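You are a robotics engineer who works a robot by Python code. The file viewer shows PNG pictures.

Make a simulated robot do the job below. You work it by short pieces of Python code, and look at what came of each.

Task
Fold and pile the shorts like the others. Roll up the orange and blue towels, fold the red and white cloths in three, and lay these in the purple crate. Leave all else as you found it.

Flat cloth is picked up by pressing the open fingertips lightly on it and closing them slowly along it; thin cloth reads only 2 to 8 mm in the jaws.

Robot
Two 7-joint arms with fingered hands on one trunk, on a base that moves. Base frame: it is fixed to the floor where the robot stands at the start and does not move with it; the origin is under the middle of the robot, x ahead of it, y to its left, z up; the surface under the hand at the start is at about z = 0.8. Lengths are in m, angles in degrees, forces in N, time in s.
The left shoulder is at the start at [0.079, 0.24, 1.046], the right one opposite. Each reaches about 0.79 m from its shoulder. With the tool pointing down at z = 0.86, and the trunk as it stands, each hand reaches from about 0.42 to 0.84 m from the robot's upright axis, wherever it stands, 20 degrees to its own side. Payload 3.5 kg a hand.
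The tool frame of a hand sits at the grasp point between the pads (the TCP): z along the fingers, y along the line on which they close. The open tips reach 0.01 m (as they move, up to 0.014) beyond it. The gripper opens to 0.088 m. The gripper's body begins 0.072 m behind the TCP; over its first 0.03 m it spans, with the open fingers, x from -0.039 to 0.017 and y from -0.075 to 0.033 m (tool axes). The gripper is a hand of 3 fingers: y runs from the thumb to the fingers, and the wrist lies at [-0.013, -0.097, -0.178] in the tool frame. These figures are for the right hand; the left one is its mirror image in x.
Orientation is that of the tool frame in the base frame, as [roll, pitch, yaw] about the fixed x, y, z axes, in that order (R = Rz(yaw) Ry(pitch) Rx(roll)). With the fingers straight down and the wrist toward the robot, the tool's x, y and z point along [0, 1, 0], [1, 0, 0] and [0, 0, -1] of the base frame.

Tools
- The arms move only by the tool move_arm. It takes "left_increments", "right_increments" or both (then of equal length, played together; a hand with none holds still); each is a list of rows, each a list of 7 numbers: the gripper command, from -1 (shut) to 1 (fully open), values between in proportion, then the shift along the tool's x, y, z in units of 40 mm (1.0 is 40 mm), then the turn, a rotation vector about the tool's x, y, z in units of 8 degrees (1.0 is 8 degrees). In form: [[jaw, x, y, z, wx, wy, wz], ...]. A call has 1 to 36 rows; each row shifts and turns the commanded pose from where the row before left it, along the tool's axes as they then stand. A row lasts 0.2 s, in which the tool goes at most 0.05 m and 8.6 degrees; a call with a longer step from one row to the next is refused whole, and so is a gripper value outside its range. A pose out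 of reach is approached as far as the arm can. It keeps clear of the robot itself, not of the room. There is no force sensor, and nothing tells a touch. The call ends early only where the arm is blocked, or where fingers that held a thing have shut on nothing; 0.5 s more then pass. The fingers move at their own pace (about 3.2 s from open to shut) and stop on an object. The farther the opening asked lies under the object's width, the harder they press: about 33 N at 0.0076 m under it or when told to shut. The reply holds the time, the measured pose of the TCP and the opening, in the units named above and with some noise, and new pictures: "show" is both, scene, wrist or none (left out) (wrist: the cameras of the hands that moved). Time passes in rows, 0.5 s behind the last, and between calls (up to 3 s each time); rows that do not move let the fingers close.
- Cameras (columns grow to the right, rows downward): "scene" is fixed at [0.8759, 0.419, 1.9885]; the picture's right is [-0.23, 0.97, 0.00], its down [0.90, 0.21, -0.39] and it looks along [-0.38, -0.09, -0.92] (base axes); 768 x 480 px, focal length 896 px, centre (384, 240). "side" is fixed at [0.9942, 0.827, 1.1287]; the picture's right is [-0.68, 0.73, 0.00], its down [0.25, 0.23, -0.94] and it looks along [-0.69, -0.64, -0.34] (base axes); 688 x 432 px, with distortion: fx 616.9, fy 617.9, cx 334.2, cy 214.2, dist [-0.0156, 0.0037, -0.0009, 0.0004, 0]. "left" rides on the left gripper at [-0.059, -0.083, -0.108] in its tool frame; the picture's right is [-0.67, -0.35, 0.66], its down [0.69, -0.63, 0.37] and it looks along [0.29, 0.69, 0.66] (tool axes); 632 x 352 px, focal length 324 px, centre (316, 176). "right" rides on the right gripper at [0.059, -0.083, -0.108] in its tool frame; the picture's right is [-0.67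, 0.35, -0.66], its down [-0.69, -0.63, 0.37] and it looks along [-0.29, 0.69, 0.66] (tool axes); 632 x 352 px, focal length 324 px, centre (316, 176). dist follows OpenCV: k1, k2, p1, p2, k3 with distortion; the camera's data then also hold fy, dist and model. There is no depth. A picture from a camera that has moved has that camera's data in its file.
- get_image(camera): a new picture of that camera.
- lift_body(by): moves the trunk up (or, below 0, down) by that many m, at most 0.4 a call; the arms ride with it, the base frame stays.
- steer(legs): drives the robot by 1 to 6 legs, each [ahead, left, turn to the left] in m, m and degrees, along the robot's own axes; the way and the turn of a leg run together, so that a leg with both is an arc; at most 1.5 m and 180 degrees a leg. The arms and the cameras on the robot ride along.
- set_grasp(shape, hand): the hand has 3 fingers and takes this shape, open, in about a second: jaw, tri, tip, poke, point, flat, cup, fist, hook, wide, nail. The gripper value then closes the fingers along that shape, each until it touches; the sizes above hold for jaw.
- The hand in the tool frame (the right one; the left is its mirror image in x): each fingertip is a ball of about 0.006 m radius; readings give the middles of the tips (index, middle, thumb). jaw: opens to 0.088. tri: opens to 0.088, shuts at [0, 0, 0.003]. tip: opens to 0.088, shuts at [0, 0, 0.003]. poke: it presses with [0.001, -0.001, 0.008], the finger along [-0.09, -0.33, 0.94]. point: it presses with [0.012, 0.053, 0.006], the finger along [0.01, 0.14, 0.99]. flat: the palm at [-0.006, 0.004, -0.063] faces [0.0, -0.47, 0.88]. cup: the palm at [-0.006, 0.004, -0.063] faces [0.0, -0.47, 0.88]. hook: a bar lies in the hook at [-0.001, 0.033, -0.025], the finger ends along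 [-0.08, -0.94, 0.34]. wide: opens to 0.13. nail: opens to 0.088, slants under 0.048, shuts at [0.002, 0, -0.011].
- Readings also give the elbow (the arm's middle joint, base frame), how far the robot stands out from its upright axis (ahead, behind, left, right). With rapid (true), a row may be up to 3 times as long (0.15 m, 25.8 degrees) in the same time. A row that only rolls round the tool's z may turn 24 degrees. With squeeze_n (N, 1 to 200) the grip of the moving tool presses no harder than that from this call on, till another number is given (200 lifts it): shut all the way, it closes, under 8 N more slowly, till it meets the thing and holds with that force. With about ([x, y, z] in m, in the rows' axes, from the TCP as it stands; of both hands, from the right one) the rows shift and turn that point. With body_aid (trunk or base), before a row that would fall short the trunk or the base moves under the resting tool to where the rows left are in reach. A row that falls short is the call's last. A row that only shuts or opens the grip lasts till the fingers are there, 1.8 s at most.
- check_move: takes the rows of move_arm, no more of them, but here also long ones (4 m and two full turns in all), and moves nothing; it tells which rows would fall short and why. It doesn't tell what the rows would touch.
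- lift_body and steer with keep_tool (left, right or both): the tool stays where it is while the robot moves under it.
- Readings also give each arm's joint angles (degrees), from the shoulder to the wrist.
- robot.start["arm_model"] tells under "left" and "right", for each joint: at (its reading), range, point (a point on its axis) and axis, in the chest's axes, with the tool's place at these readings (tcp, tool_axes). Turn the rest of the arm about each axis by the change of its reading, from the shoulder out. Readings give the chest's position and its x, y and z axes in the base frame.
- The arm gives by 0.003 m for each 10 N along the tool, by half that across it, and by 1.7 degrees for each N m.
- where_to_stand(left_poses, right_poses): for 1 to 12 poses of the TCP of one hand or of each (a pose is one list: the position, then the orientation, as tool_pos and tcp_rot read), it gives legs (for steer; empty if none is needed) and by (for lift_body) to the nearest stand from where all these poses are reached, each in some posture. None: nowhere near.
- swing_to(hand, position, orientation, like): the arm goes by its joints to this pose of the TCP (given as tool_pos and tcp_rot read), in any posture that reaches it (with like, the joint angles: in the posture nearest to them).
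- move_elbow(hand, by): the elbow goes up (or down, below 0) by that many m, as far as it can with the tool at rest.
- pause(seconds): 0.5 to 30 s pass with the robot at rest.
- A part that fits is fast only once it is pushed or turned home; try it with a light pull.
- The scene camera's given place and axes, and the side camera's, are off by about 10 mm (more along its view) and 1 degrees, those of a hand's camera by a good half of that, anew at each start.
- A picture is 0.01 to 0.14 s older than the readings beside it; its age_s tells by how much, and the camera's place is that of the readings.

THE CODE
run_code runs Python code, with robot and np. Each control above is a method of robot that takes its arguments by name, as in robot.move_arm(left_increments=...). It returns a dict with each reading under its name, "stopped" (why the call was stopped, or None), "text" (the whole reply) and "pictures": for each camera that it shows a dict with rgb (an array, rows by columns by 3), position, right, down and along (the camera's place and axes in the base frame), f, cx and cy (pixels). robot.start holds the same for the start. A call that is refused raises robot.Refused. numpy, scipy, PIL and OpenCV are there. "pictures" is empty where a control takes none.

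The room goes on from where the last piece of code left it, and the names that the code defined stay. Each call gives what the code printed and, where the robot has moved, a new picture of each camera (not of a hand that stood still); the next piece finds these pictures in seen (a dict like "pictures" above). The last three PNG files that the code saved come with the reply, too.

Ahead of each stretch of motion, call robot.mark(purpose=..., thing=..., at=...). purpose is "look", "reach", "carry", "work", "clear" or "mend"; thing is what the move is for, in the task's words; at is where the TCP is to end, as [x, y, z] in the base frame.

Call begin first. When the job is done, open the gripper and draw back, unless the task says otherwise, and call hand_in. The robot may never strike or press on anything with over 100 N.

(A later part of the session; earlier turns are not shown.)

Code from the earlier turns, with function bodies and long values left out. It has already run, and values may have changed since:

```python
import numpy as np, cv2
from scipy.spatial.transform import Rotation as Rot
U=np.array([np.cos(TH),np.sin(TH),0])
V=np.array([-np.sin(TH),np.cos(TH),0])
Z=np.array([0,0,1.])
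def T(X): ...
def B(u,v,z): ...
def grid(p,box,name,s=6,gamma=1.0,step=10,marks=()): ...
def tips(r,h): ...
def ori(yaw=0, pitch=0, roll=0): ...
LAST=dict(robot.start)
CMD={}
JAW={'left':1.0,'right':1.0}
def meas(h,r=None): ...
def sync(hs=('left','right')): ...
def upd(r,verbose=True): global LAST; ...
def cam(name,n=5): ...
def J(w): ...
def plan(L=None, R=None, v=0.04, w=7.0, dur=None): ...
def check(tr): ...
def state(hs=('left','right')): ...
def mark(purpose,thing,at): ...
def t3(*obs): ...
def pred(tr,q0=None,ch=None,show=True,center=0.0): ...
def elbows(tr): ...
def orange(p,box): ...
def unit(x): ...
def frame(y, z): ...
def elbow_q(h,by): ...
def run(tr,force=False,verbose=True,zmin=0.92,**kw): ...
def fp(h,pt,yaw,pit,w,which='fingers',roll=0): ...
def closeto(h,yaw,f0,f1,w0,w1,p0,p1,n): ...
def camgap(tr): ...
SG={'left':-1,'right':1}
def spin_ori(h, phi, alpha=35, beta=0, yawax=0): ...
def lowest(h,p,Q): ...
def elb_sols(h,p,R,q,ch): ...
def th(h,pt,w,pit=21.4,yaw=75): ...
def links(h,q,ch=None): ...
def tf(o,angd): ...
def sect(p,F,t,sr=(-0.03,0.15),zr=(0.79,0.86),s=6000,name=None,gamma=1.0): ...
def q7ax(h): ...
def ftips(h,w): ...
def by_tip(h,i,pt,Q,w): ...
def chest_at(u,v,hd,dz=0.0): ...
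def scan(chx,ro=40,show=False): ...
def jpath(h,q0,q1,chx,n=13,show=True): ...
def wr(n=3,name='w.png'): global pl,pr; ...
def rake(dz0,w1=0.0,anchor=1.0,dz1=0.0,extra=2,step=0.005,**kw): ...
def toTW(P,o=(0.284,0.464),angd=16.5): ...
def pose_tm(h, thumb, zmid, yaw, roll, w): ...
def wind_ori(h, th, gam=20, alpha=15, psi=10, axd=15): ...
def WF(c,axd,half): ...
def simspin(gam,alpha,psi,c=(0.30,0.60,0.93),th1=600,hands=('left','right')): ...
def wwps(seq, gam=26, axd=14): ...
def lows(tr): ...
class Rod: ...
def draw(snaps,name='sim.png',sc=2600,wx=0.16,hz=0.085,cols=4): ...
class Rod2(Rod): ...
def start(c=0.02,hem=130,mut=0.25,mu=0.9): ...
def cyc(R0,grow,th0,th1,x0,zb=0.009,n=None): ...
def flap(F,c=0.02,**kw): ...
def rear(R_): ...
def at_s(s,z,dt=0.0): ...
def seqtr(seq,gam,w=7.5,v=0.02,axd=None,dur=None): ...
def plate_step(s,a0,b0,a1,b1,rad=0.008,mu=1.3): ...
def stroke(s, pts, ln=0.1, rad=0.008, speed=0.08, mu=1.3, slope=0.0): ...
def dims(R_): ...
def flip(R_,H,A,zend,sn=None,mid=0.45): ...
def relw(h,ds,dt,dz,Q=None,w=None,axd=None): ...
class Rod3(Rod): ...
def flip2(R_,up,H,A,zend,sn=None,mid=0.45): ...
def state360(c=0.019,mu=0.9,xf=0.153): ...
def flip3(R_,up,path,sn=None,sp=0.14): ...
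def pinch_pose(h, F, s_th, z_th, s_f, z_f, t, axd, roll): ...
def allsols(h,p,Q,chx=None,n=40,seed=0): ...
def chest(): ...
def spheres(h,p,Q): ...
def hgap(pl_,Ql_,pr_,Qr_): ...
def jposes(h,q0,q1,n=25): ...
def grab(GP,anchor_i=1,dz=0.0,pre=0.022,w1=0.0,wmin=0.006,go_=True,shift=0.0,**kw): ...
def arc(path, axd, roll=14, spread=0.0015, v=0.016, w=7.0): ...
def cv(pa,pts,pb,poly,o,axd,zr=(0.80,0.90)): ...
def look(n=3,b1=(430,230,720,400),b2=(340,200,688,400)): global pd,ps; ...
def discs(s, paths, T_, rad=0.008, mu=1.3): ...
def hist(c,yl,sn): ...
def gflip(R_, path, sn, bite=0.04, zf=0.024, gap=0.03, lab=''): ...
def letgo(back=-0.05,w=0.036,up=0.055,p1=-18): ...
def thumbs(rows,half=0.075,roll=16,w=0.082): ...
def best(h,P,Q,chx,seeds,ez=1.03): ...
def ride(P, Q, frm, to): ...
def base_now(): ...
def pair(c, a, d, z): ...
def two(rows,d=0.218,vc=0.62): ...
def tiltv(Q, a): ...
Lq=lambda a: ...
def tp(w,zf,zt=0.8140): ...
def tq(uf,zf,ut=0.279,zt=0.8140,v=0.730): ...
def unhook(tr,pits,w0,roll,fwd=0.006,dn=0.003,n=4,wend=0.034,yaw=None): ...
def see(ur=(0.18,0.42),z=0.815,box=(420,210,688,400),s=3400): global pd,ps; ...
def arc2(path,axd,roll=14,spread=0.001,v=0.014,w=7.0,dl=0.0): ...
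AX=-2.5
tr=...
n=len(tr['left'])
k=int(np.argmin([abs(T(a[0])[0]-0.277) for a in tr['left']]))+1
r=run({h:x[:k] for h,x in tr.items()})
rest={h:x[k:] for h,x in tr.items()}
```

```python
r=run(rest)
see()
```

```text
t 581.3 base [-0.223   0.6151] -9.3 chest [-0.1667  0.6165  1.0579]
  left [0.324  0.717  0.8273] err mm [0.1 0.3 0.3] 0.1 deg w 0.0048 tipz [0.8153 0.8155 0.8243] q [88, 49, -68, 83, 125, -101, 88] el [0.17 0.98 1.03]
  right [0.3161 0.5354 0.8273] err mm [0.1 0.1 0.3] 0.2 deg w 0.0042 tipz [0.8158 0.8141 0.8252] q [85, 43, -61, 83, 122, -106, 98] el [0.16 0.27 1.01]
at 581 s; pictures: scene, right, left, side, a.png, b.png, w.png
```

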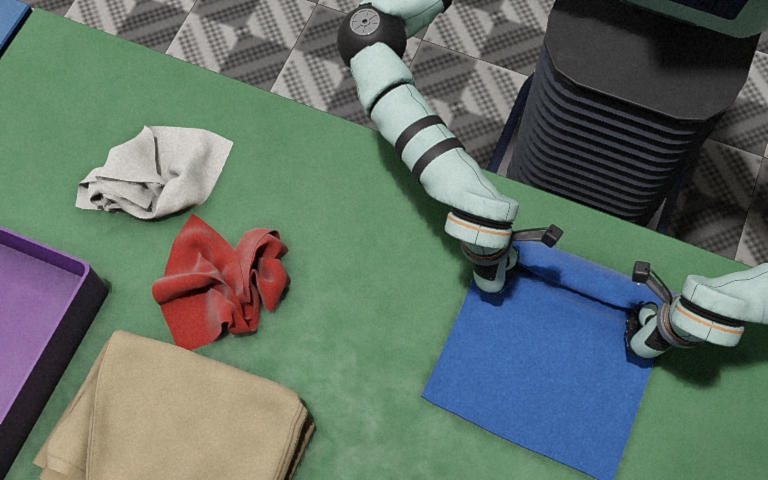

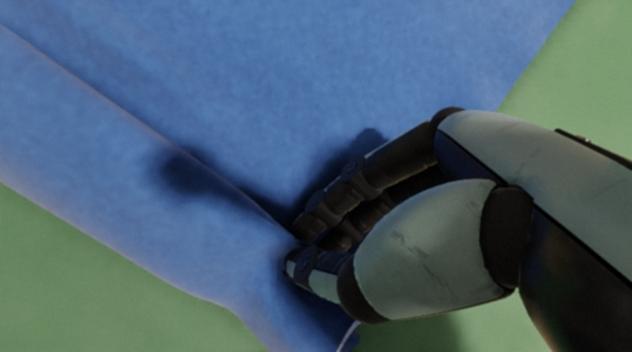

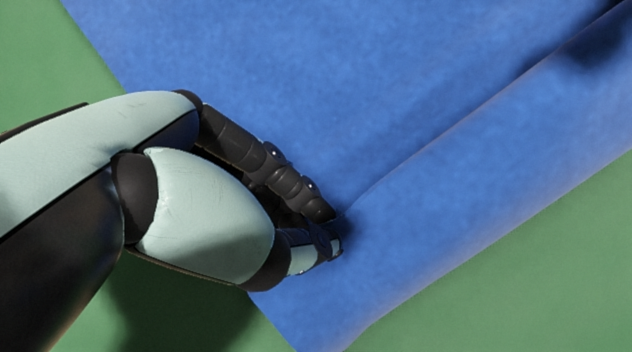

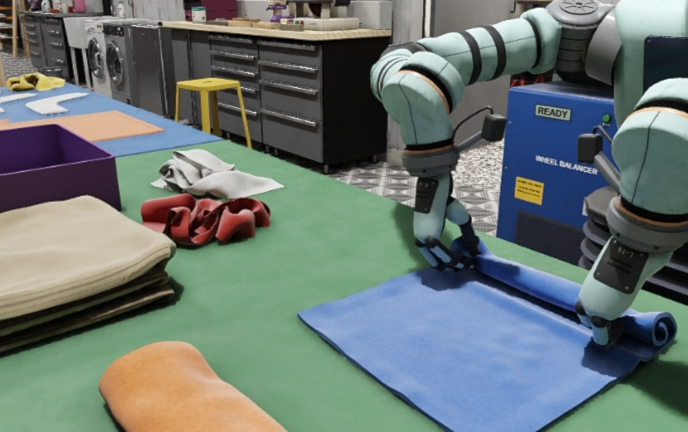

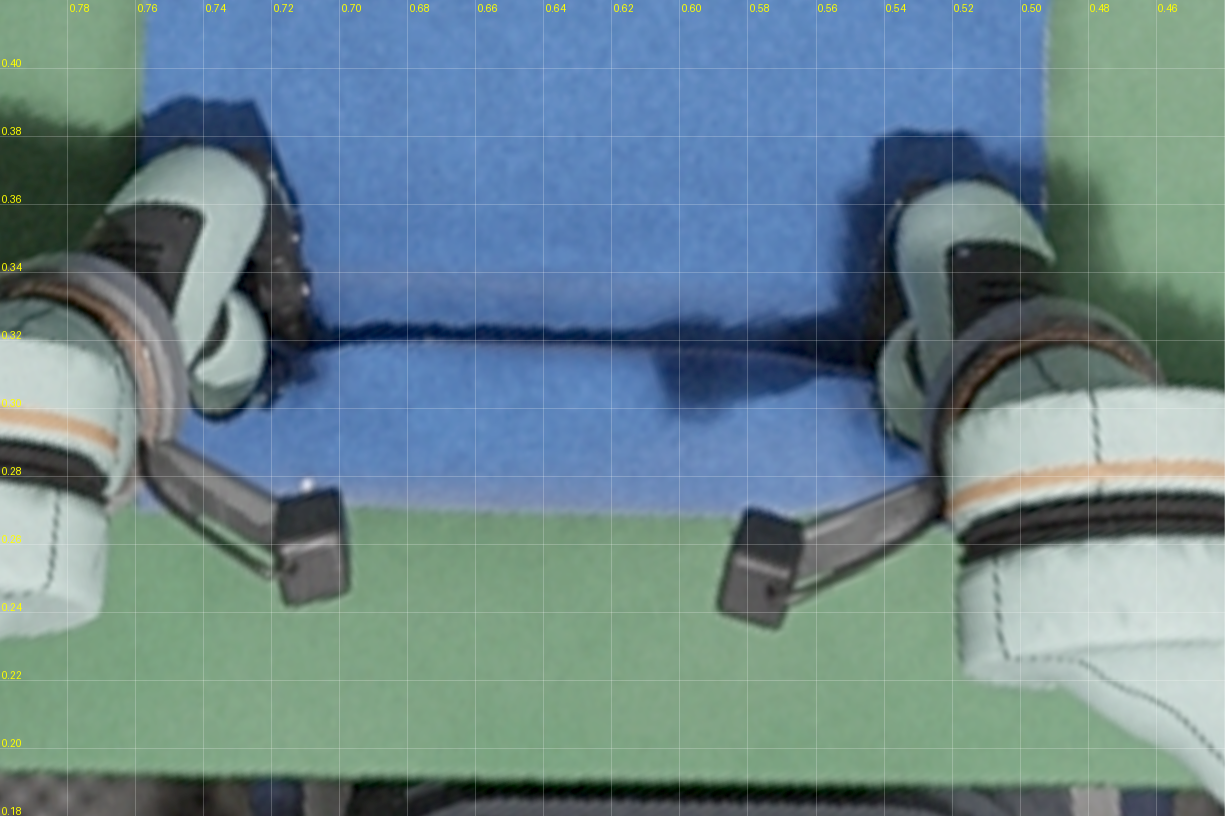

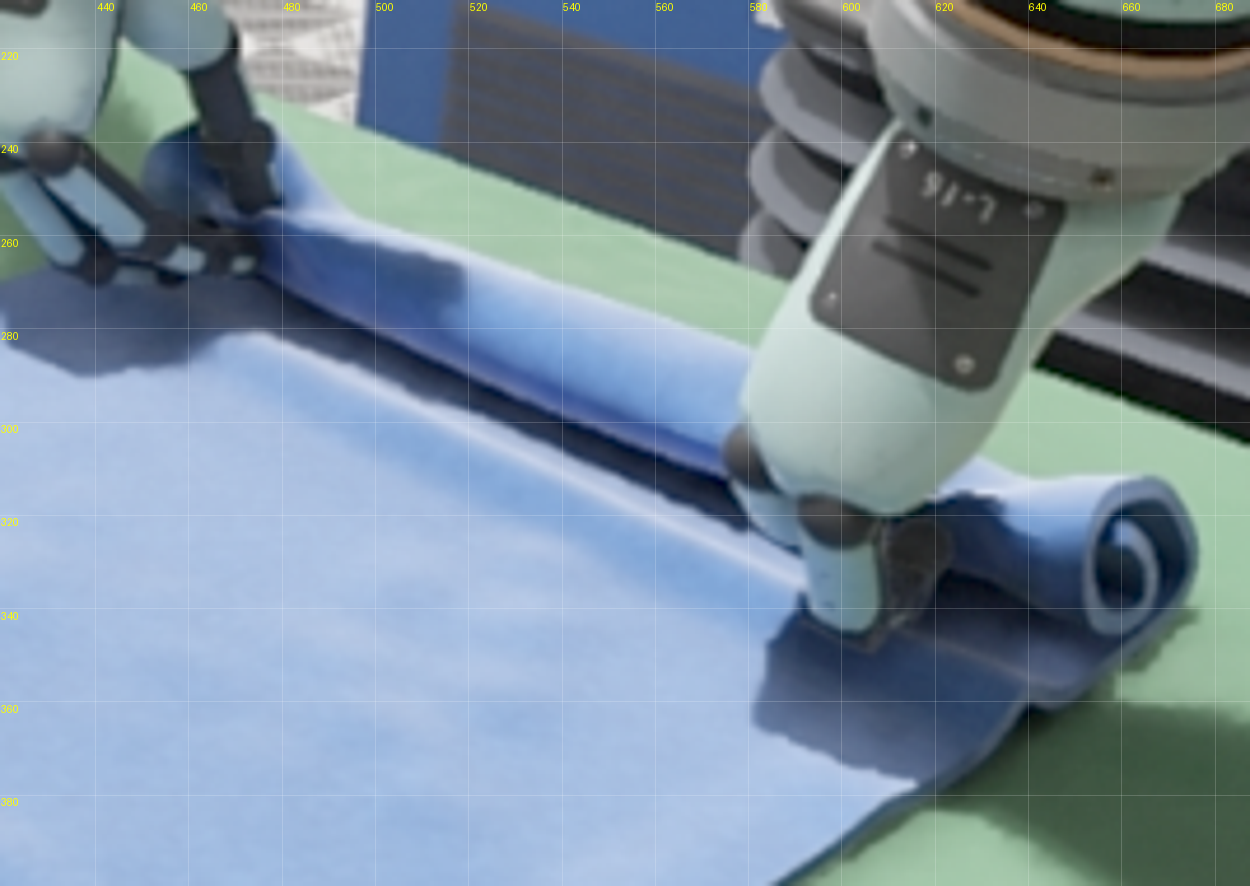

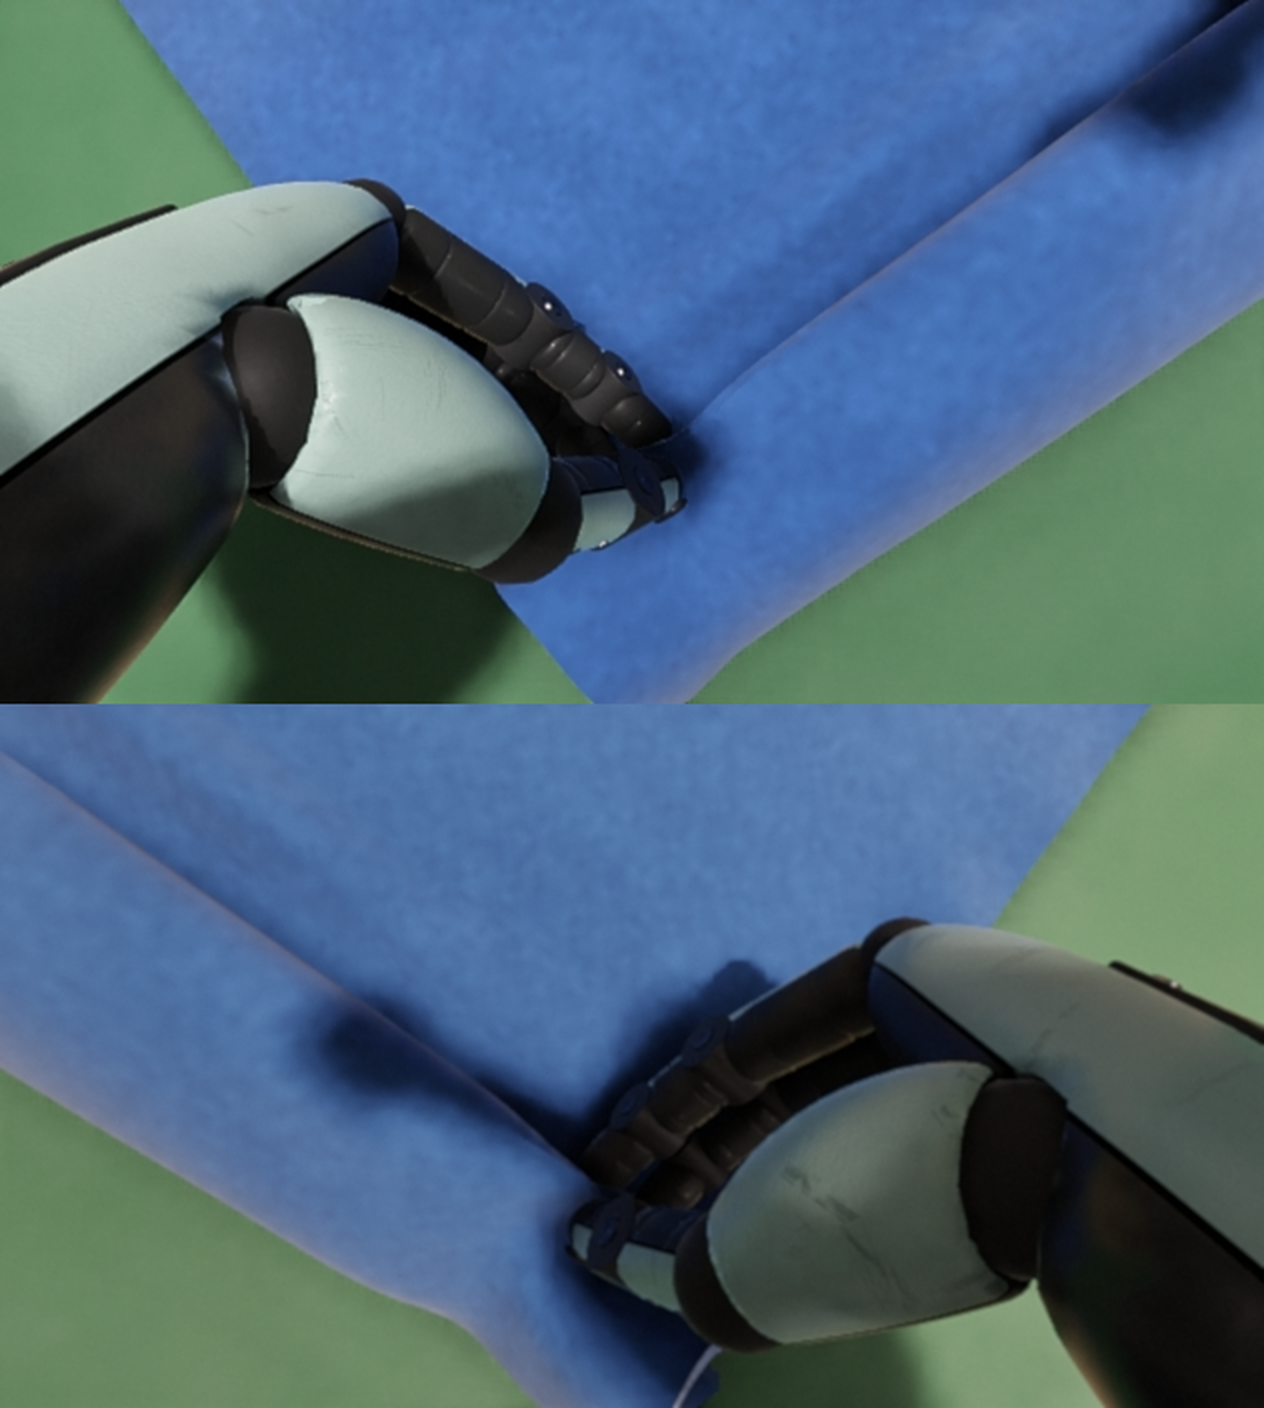

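```python
def letgo2(pit0=-42,roll=12,w0=0.005,n=4,fwd=0.005,back=-0.042,up=0.045,wend=0.036,thing='blue towel',go_=True,dt=0.0):
    a=np.radians(AX);d=np.cos(a)*U+np.sin(a)*V;tr={}
    for h in ('left','right'):
        p,Q=CMD[h];f0=p+Q@ftips(h,w0)[1];x=[]
        for k in range(1,n+1):
            f=k/n;w=w0+0.0055*k;Qk=ori(AX,pit0+14*f,SG[h]*roll)
            x.append((f0+d*fwd*f+Z*0.001*f-Qk@ftips(h,w)[1],Qk,J(0.075) if k<n else J(wend)))
        tr[h]=x
    sv=dict(CMD),dict(JAW)
    for h in tr: CMD[h]=tr[h][-1][:2];JAW[h]=tr[h][-1][2]
    t2=plan(**{k:[relw(h,0.012,0,0.012,ori(AX,pit0+26,SG[h]*roll),wend),relw(h,0.010,dt/2,up-0.008,ori(AX,-4,SG[h]*roll),wend),relw(h,back+0.012,dt,up-0.008,ori(AX,8,SG[h]*roll),wend)] for h,k in (('left','L'),('right','R'))},v=0.016,dur=[2,2,3])
    CMD.update(sv[0]);JAW.update(sv[1])
    tr={h:tr[h]+list(t2[h]) for h in tr};pred(tr);print(len(tr['left']),lows(tr),camgap(tr).min().round(3))
    if not go_: return tr
    mark('work',thing,T(tr['right'][-1][0]));return run(tr)
r=letgo2()
see()
```

```text
pred left q [77, 66, -63, 133, 65, -89, 118] el end [0.12 1.06 1.03] min z 1.03 v 0.98..1.06 err 0.0000
 pred right q [78, 54, -62, 131, 68, -104, 128] el end [0.13 0.21 1.  ] min z 1.00 v 0.21..0.26 err 0.0000
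12 {'left': np.float64(0.813), 'right': np.float64(0.813)} 0.108
t 584.1 base [-0.223   0.6151] -9.3 chest [-0.1674  0.6165  1.057 ]
  left [0.2877 0.7187 0.8695] err mm [0.6 0.4 0.4] 0.3 deg w 0.0358 tipz [0.8651 0.8622 0.8575] q [77, 66, -62, 134, 65, -90, 118] el [0.11 1.06 1.03]
  right [0.2795 0.5374 0.8697] err mm [0.3 0.5 0.6] 0.3 deg w 0.0355 tipz [0.8653 0.8617 0.8582] q [78, 54, -61, 132, 69, -105, 128] el [0.13 0.21 1.  ]
at 584 s; pictures: scene, right, left, side, a.png, b.png, w.png
```

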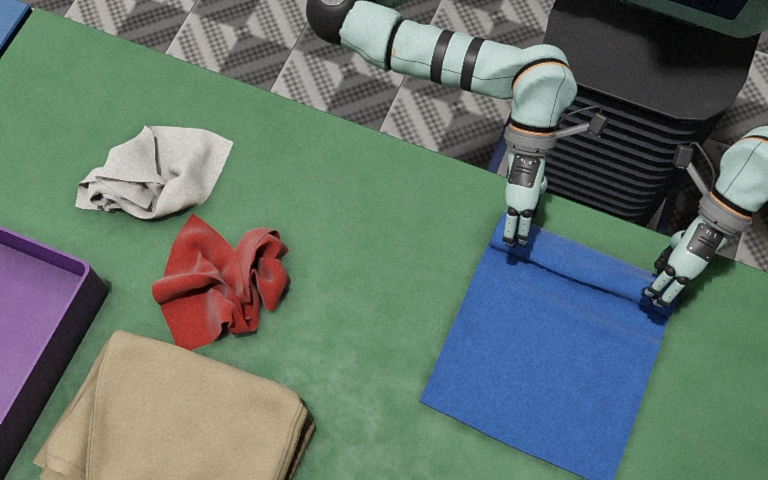

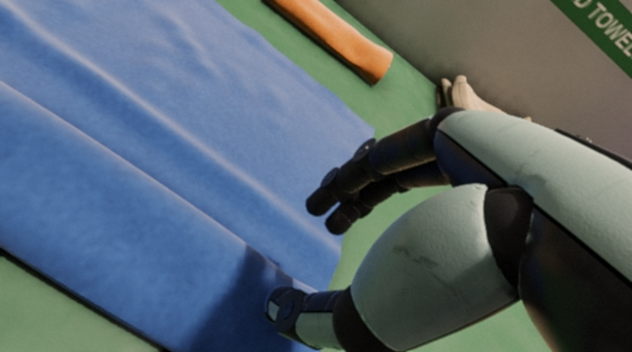

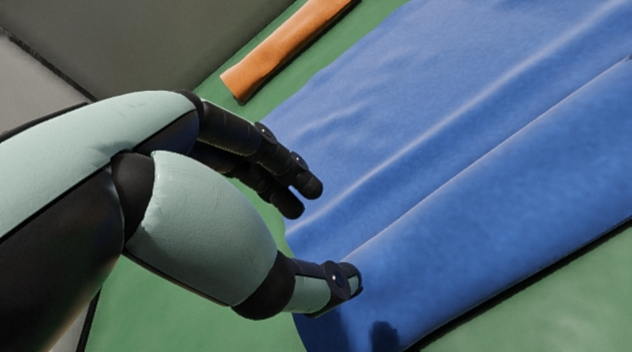

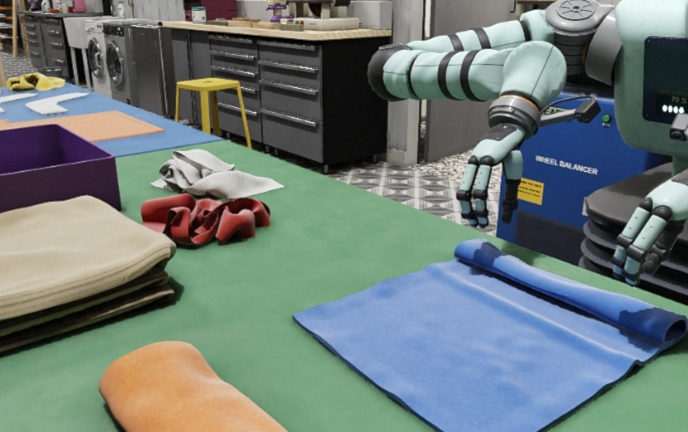

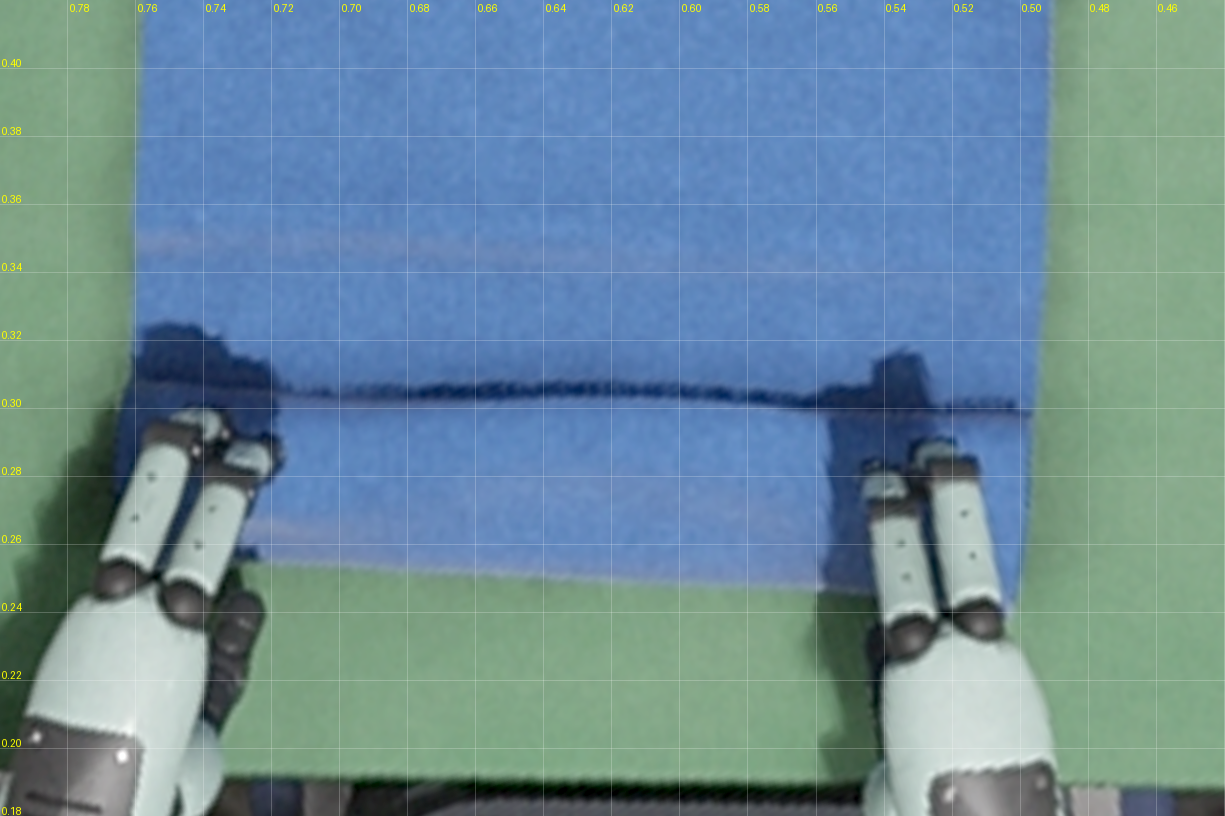

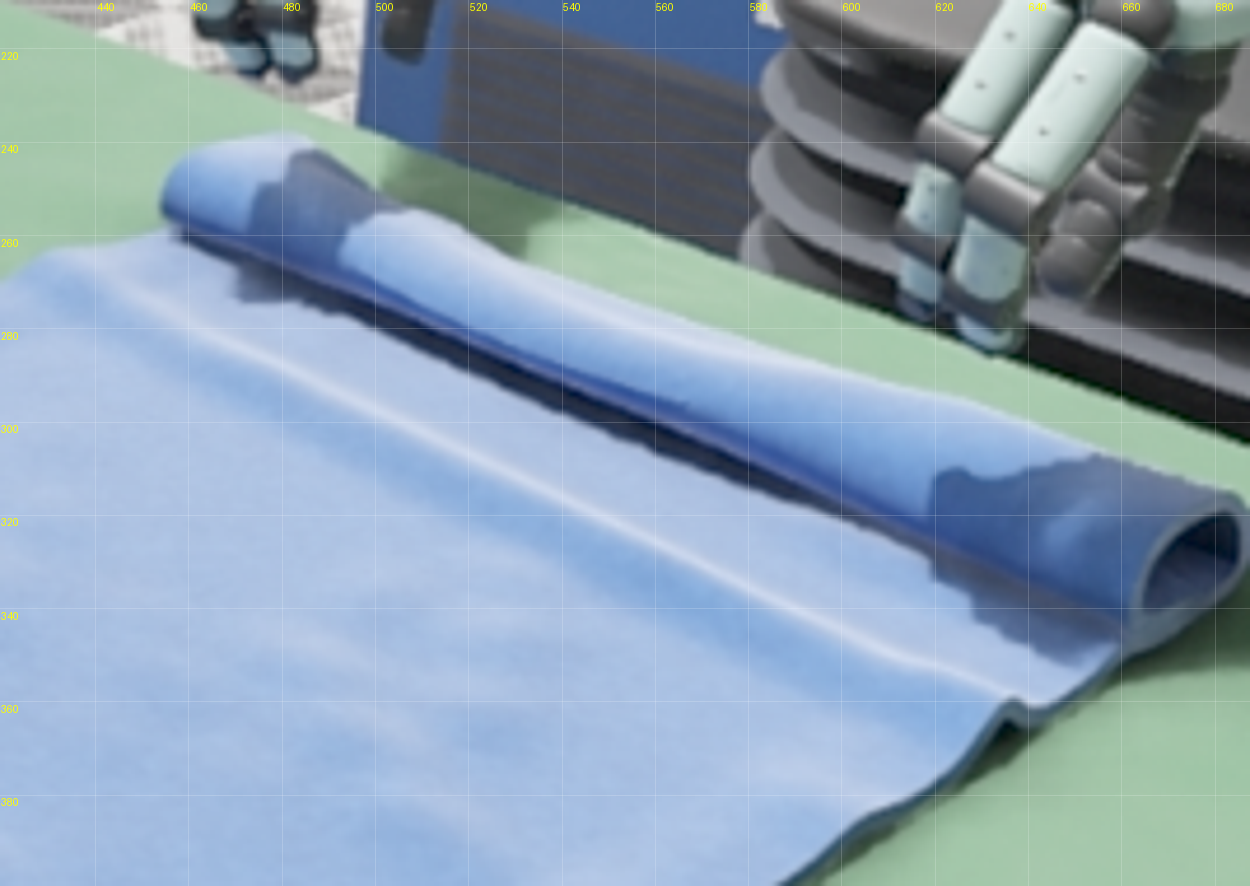

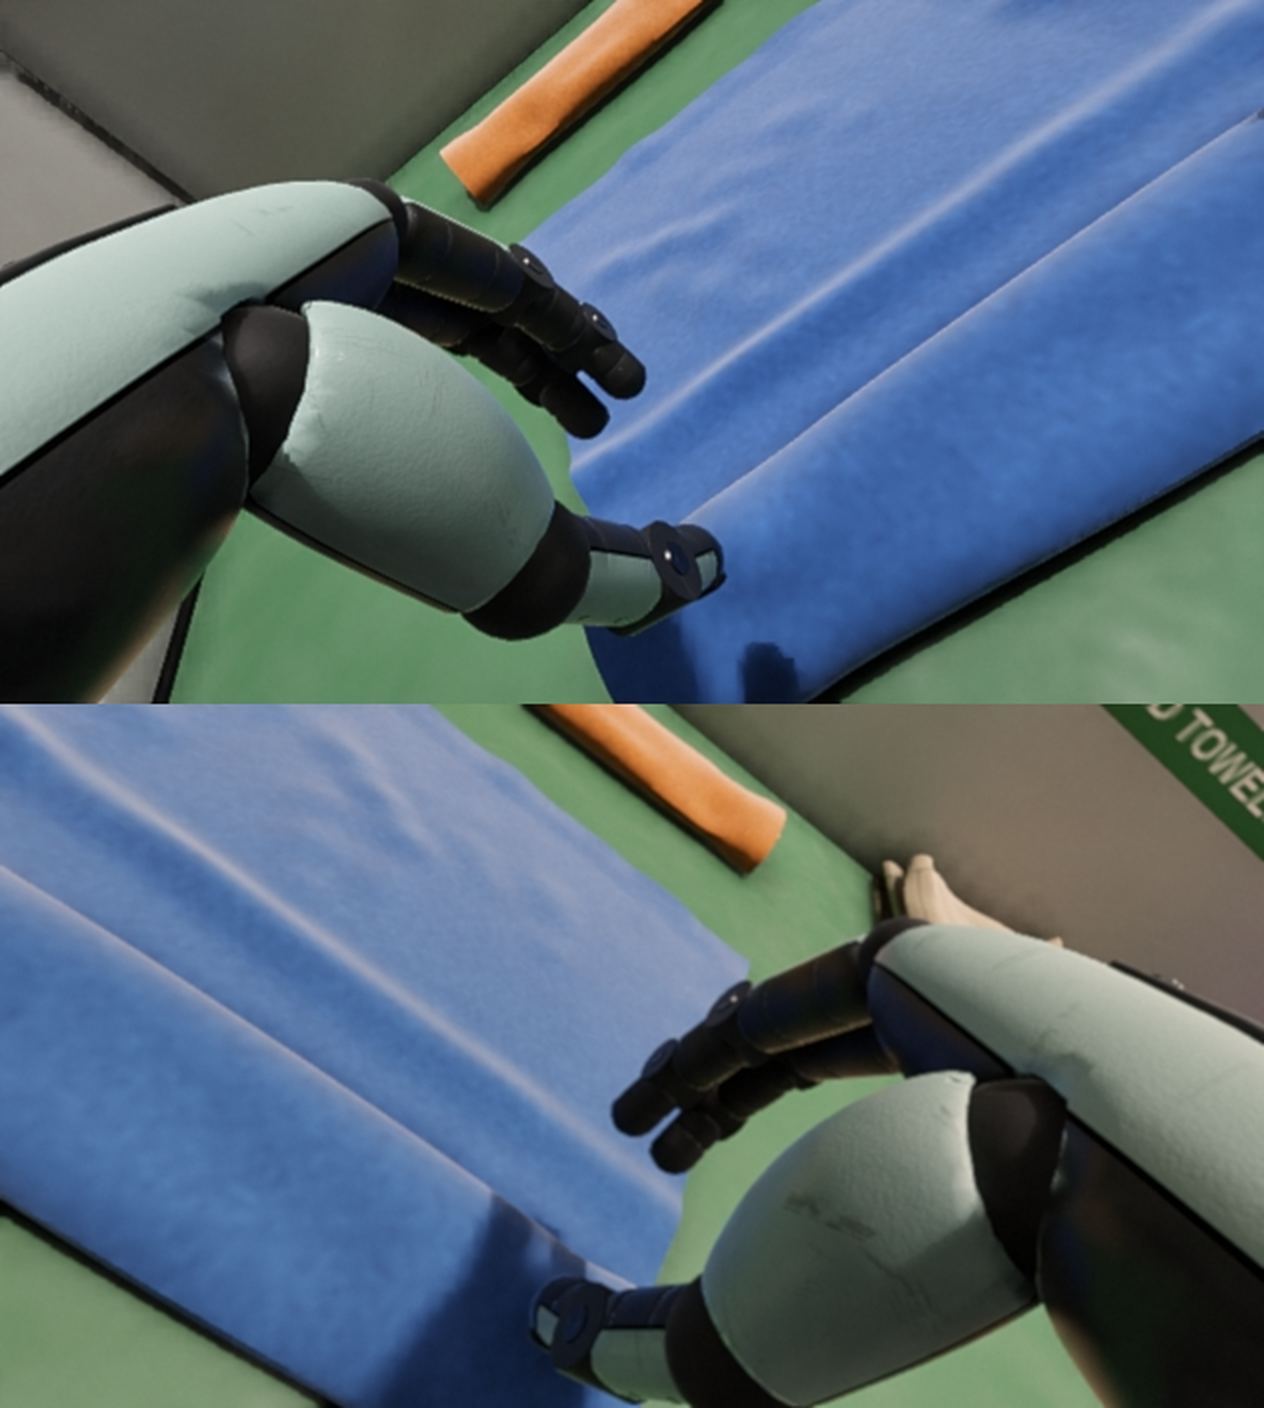

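```python
mark('reach','blue towel',(0.23,0.55,0.78))
for h in ('left','right'):
    r=robot.set_grasp(shape='flat',hand=h);upd(r,False)
print(r['text'][:1800])
JAW['left']=JAW['right']=1.0
for h in ('left','right'):
    p,Q=meas(h);print(h,((tips(LAST,h)-p)@Q).round(4))
ps=cam('scene',3);pd=cam('side',5);wr()
grid(pd,(380,100,688,360),'b.png',s=4,gamma=0.6,step=20)
grid(ps,(440,80,768,360),'a.png',s=3.8,gamma=0.7,step=20)
```

```text
clock: 585.9
left_tool_pos: [0.3895, 0.669, 0.8695]
left_tcp_rot: [171.7, 11.9, 77.2]
left_width: 0.0
left_shape: flat
left_fingertips: [[-0.0102, 0.0807, -0.0204], [0.0085, 0.0894, -0.0162], [-0.0353, 0.0473, -0.0388]]
left_joint angles: [77.4, 65.6, -62.3, 133.7, 65.4, -90.0, 118.3]
left_elbow: [0.267, 1.028, 1.03]
right_tool_pos: [0.355, 0.4909, 0.8698]
right_tcp_rot: [171.8, -12.1, 80.8]
right_width: 0.0806
right_shape: flat
right_fingertips: [[0.0088, 0.0788, -0.019], [-0.0094, 0.0846, -0.0108], [0.0398, 0.0431, -0.037]]
right_joint angles: [77.7, 54.5, -60.8, 131.8, 68.8, -105.0, 128.3]
right_elbow: [0.157, 0.187, 1.003]
trunk travel left (down, up): [-0.142, 0.313]
robot x, y, heading: [-0.1307, 0.6411, -9.3]
stands out: [0.6, 0.26, 0.51, 0.47]
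chest position: [-0.0756, 0.6344, 1.0571]
chest axes: [[0.9527, -0.1586, -0.2594], [0.1642, 0.9864, -0.0002], [0.2559, -0.0424, 0.9658]]
left [[-0.0102  0.0807 -0.0204]
 [ 0.0085  0.0894 -0.0162]
 [-0.0353  0.0473 -0.0388]]
right [[ 0.0088  0.0788 -0.019 ]
 [-0.0094  0.0846 -0.0108]
 [ 0.0398  0.0431 -0.037 ]]
at 586 s; pictures: scene, right, left, side, w.png, b.png, a.png
```

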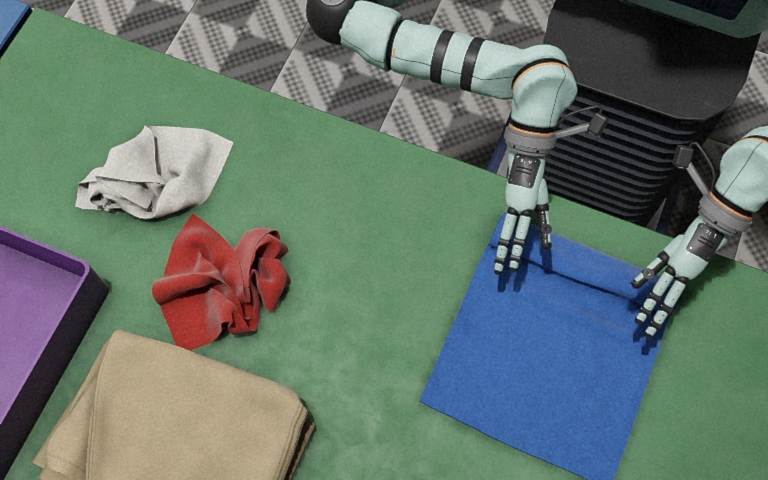

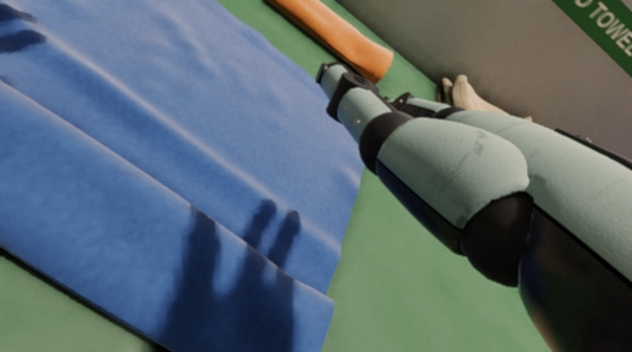

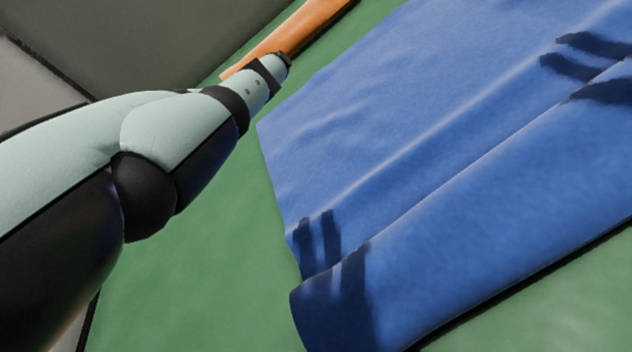

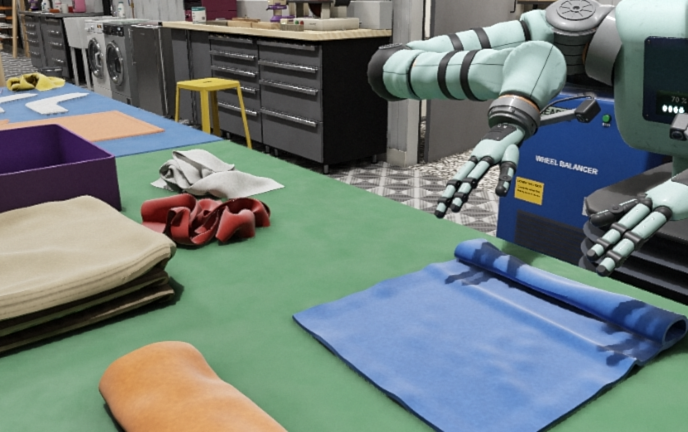

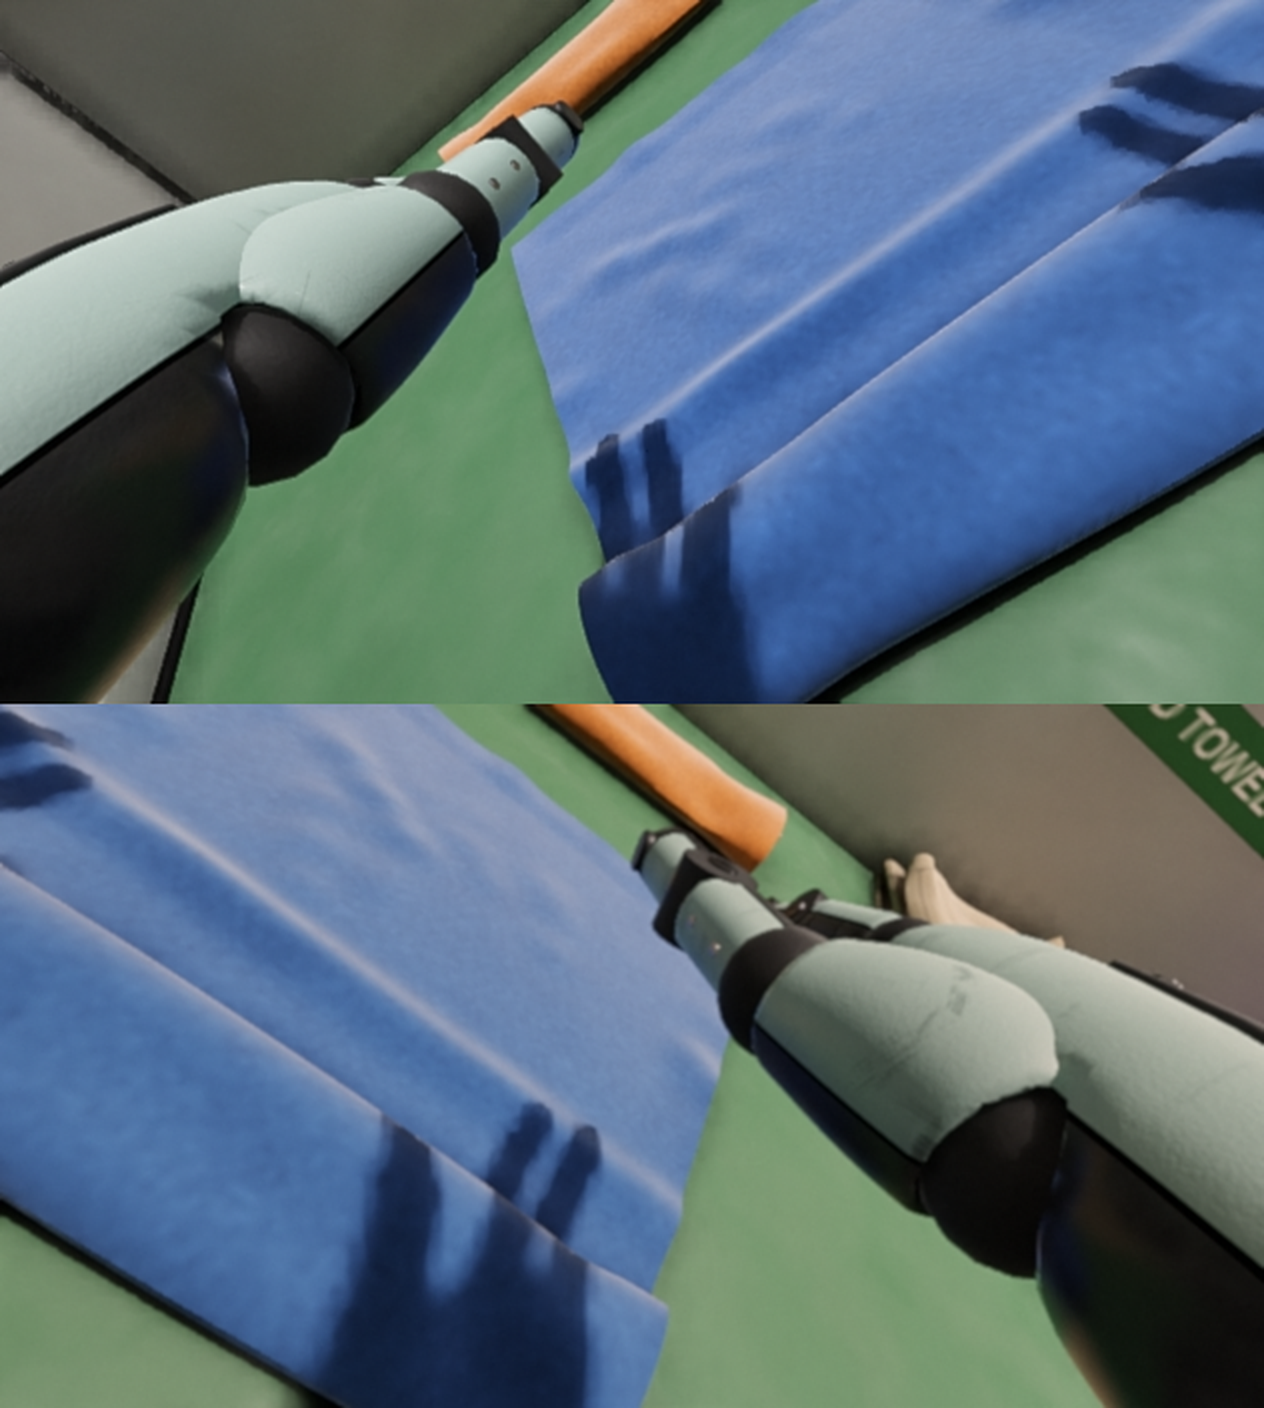

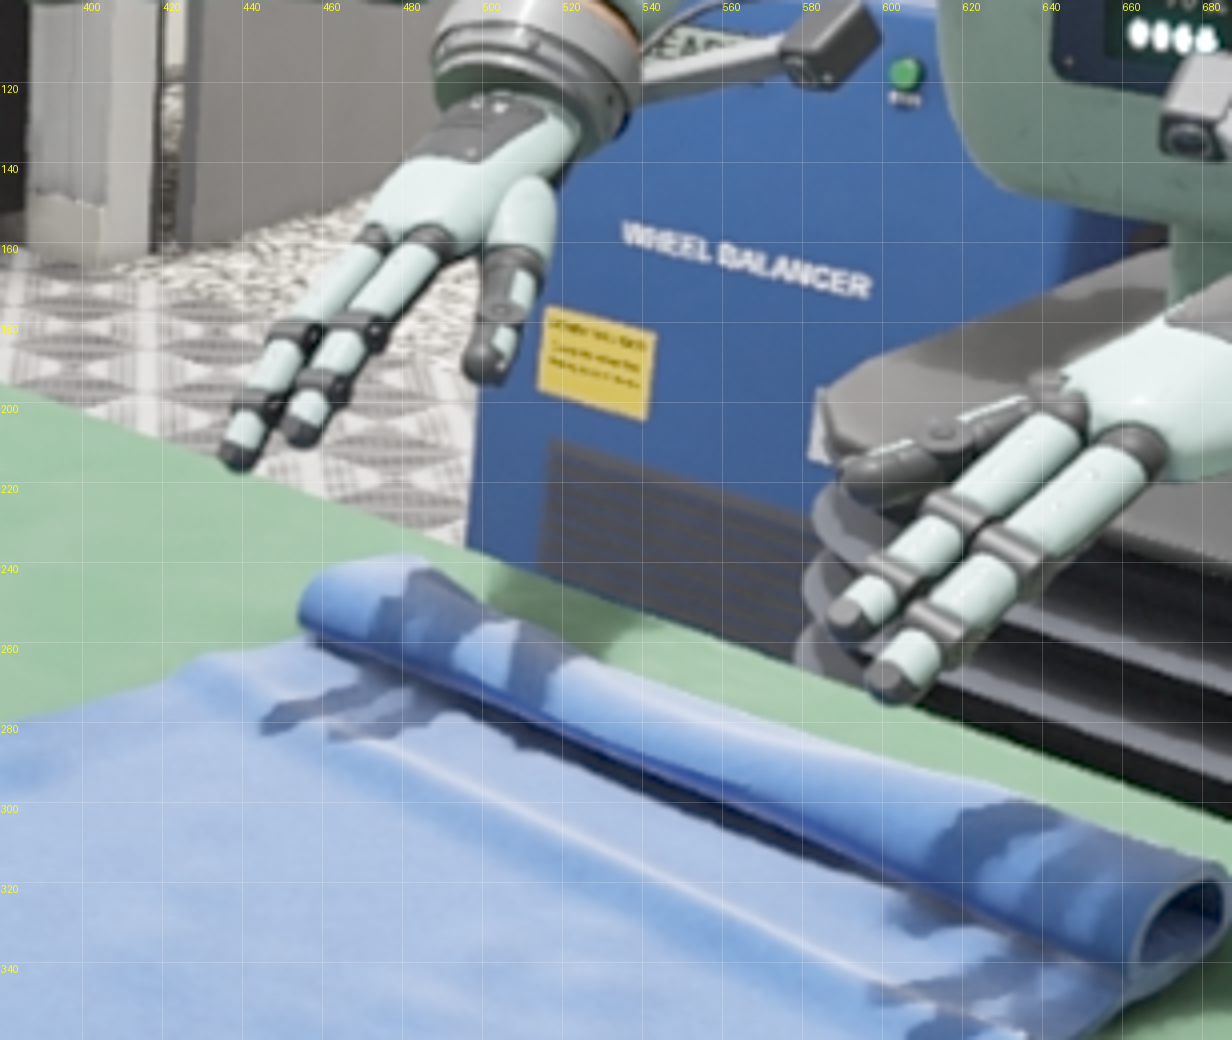

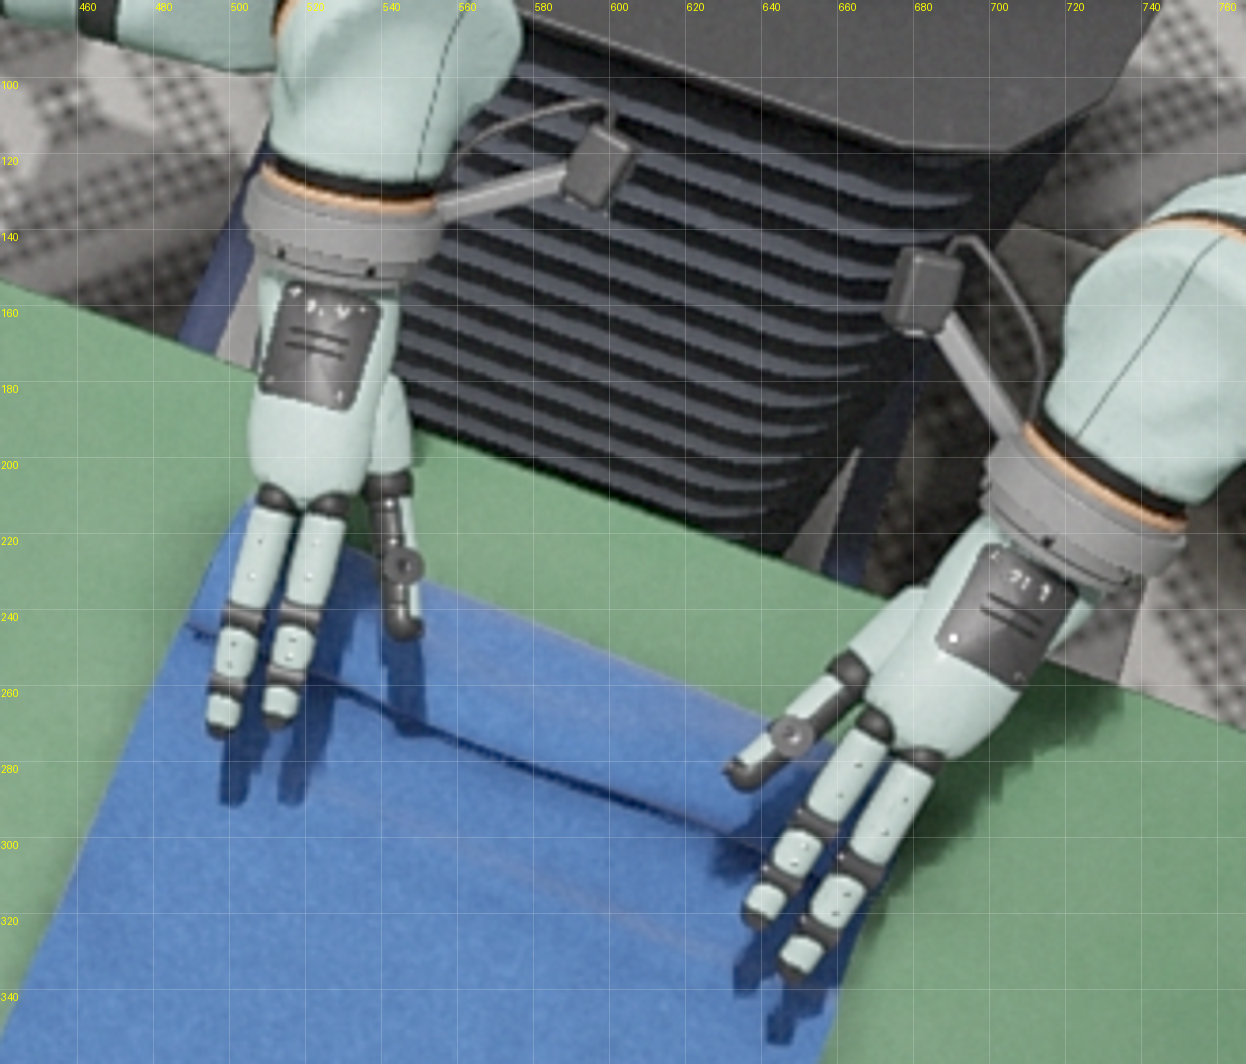

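```python
NP=np.array([0,-0.47,0.883]);AP=np.array([0,0.883,0.47])
def flatpose(h,F,s,t,z,toe=15,pit=27,roll=3,a=0.055):
    # the point of the fingers' underside at along-hand place a lies at F(s,t,z)
    Q=ori(AX+SG[h]*toe,pit,0);Q=Rot.from_rotvec((Q@AP)*np.radians(SG[h]*roll)).as_matrix()@Q
    return B(*F(s,t,z))-Q@(AP*a+NP*(-0.0495)),Q
Fc=tf((0.277,0.632),AX)
for toe in (12,22,32):
  print('toe',toe)
  tr={}
  for h in ('left','right'):
    p0,Q=flatpose(h,Fc,0,-SG[h]*0.062,0.825,toe)
    W=[(T(p0)+[0,0,0.03],Q,1.0),(T(p0),Q,1.0),(T(p0)+[0.2,-0.009,0.005],Q,1.0)]
    tr.update(plan(**{h[0].upper():W},v=0.02,dur=[8,3,12]))
  n=min(len(x) for x in tr.values());tr={h:x[-n:] for h,x in tr.items()}
  pred(tr);E=elbows(tr);print(camgap(tr).min().round(3),{h:E[h][::4].round(2).tolist() for h in E});print(check(tr)[:400])
  print('cam z',[round((p+Q@np.array([SG[h]*0.062,-0.086,-0.115]))[2],3) for h in tr for p,Q,j in [tr[h][-12]]])
```

```text
toe 12
 pred left q [78, 52, -80, 101, 20, -59, 110] el end [0.15 1.   0.99] min z 0.93 v 1.00..1.06 err 0.0066
 pred right q [85, 45, -88, 99, 24, -69, 120] el end [0.16 0.26 1.  ] min z 0.92 v 0.21..0.26 err 0.0003
0.081 {'left': [[0.11, 1.06, 1.03], [0.1, 1.05, 0.98], [0.09, 1.05, 0.94], [0.09, 1.05, 0.94], [0.11, 1.04, 0.96], [0.14, 1.01, 0.98]], 'right': [[0.13, 0.21, 1.0], [0.13, 0.23, 0.96], [0.12, 0.24, 0.92], [0.12, 0.24, 0.92], [0.14, 0.24, 0.97], [0.15, 0.25, 0.99]]}
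every row is in reach
cam z [np.float64(0.843), np.float64(0.843)]
toe 22
 pred left q [74, 55, -76, 99, 17, -41, 96] el end [0.13 1.02 0.98] min z 0.95 v 1.02..1.08 err 0.0029
 pred right q [80, 49, -82, 99, 18, -52, 106] el end [0.14 0.23 0.99] min z 0.92 v 0.20..0.23 err 0.0002
0.109 {'left': [[0.11, 1.06, 1.03], [0.09, 1.08, 0.99], [0.06, 1.08, 0.96], [0.06, 1.08, 0.95], [0.09, 1.06, 0.97], [0.12, 1.03, 0.98]], 'right': [[0.13, 0.21, 1.0], [0.11, 0.2, 0.96], [0.09, 0.2, 0.93], [0.09, 0.2, 0.93], [0.11, 0.2, 0.96], [0.13, 0.22, 0.98]]}
every row is in reach
cam z [np.float64(0.843), np.float64(0.843)]
toe 32
 pred left q [75, 58, -77, 94, 18, -22, 81] el end [0.13 1.03 0.99] min z 0.96 v 1.03..1.11 err 0.0002
 pred right q [77, 52, -78, 96, 18, -34, 89] el end [0.13 0.21 0.98] min z 0.93 v 0.16..0.21 err 0.0003
0.112 {'left': [[0.11, 1.06, 1.03], [0.07, 1.09, 1.0], [0.04, 1.1, 0.98], [0.04, 1.1, 0.96], [0.07, 1.08, 0.97], [0.12, 1.04, 0.99]], 'right': [[0.13, 0.21, 1.0], [0.09, 0.18, 0.97], [0.07, 0.16, 0.94], [0.07, 0.16, 0.94], [0.09, 0.18, 0.96], [0.12, 0.2, 0.98]]}
every row is in reach
cam z [np.float64(0.843), np.float64(0.843)]
at 586 s; pictures: scene, side
```

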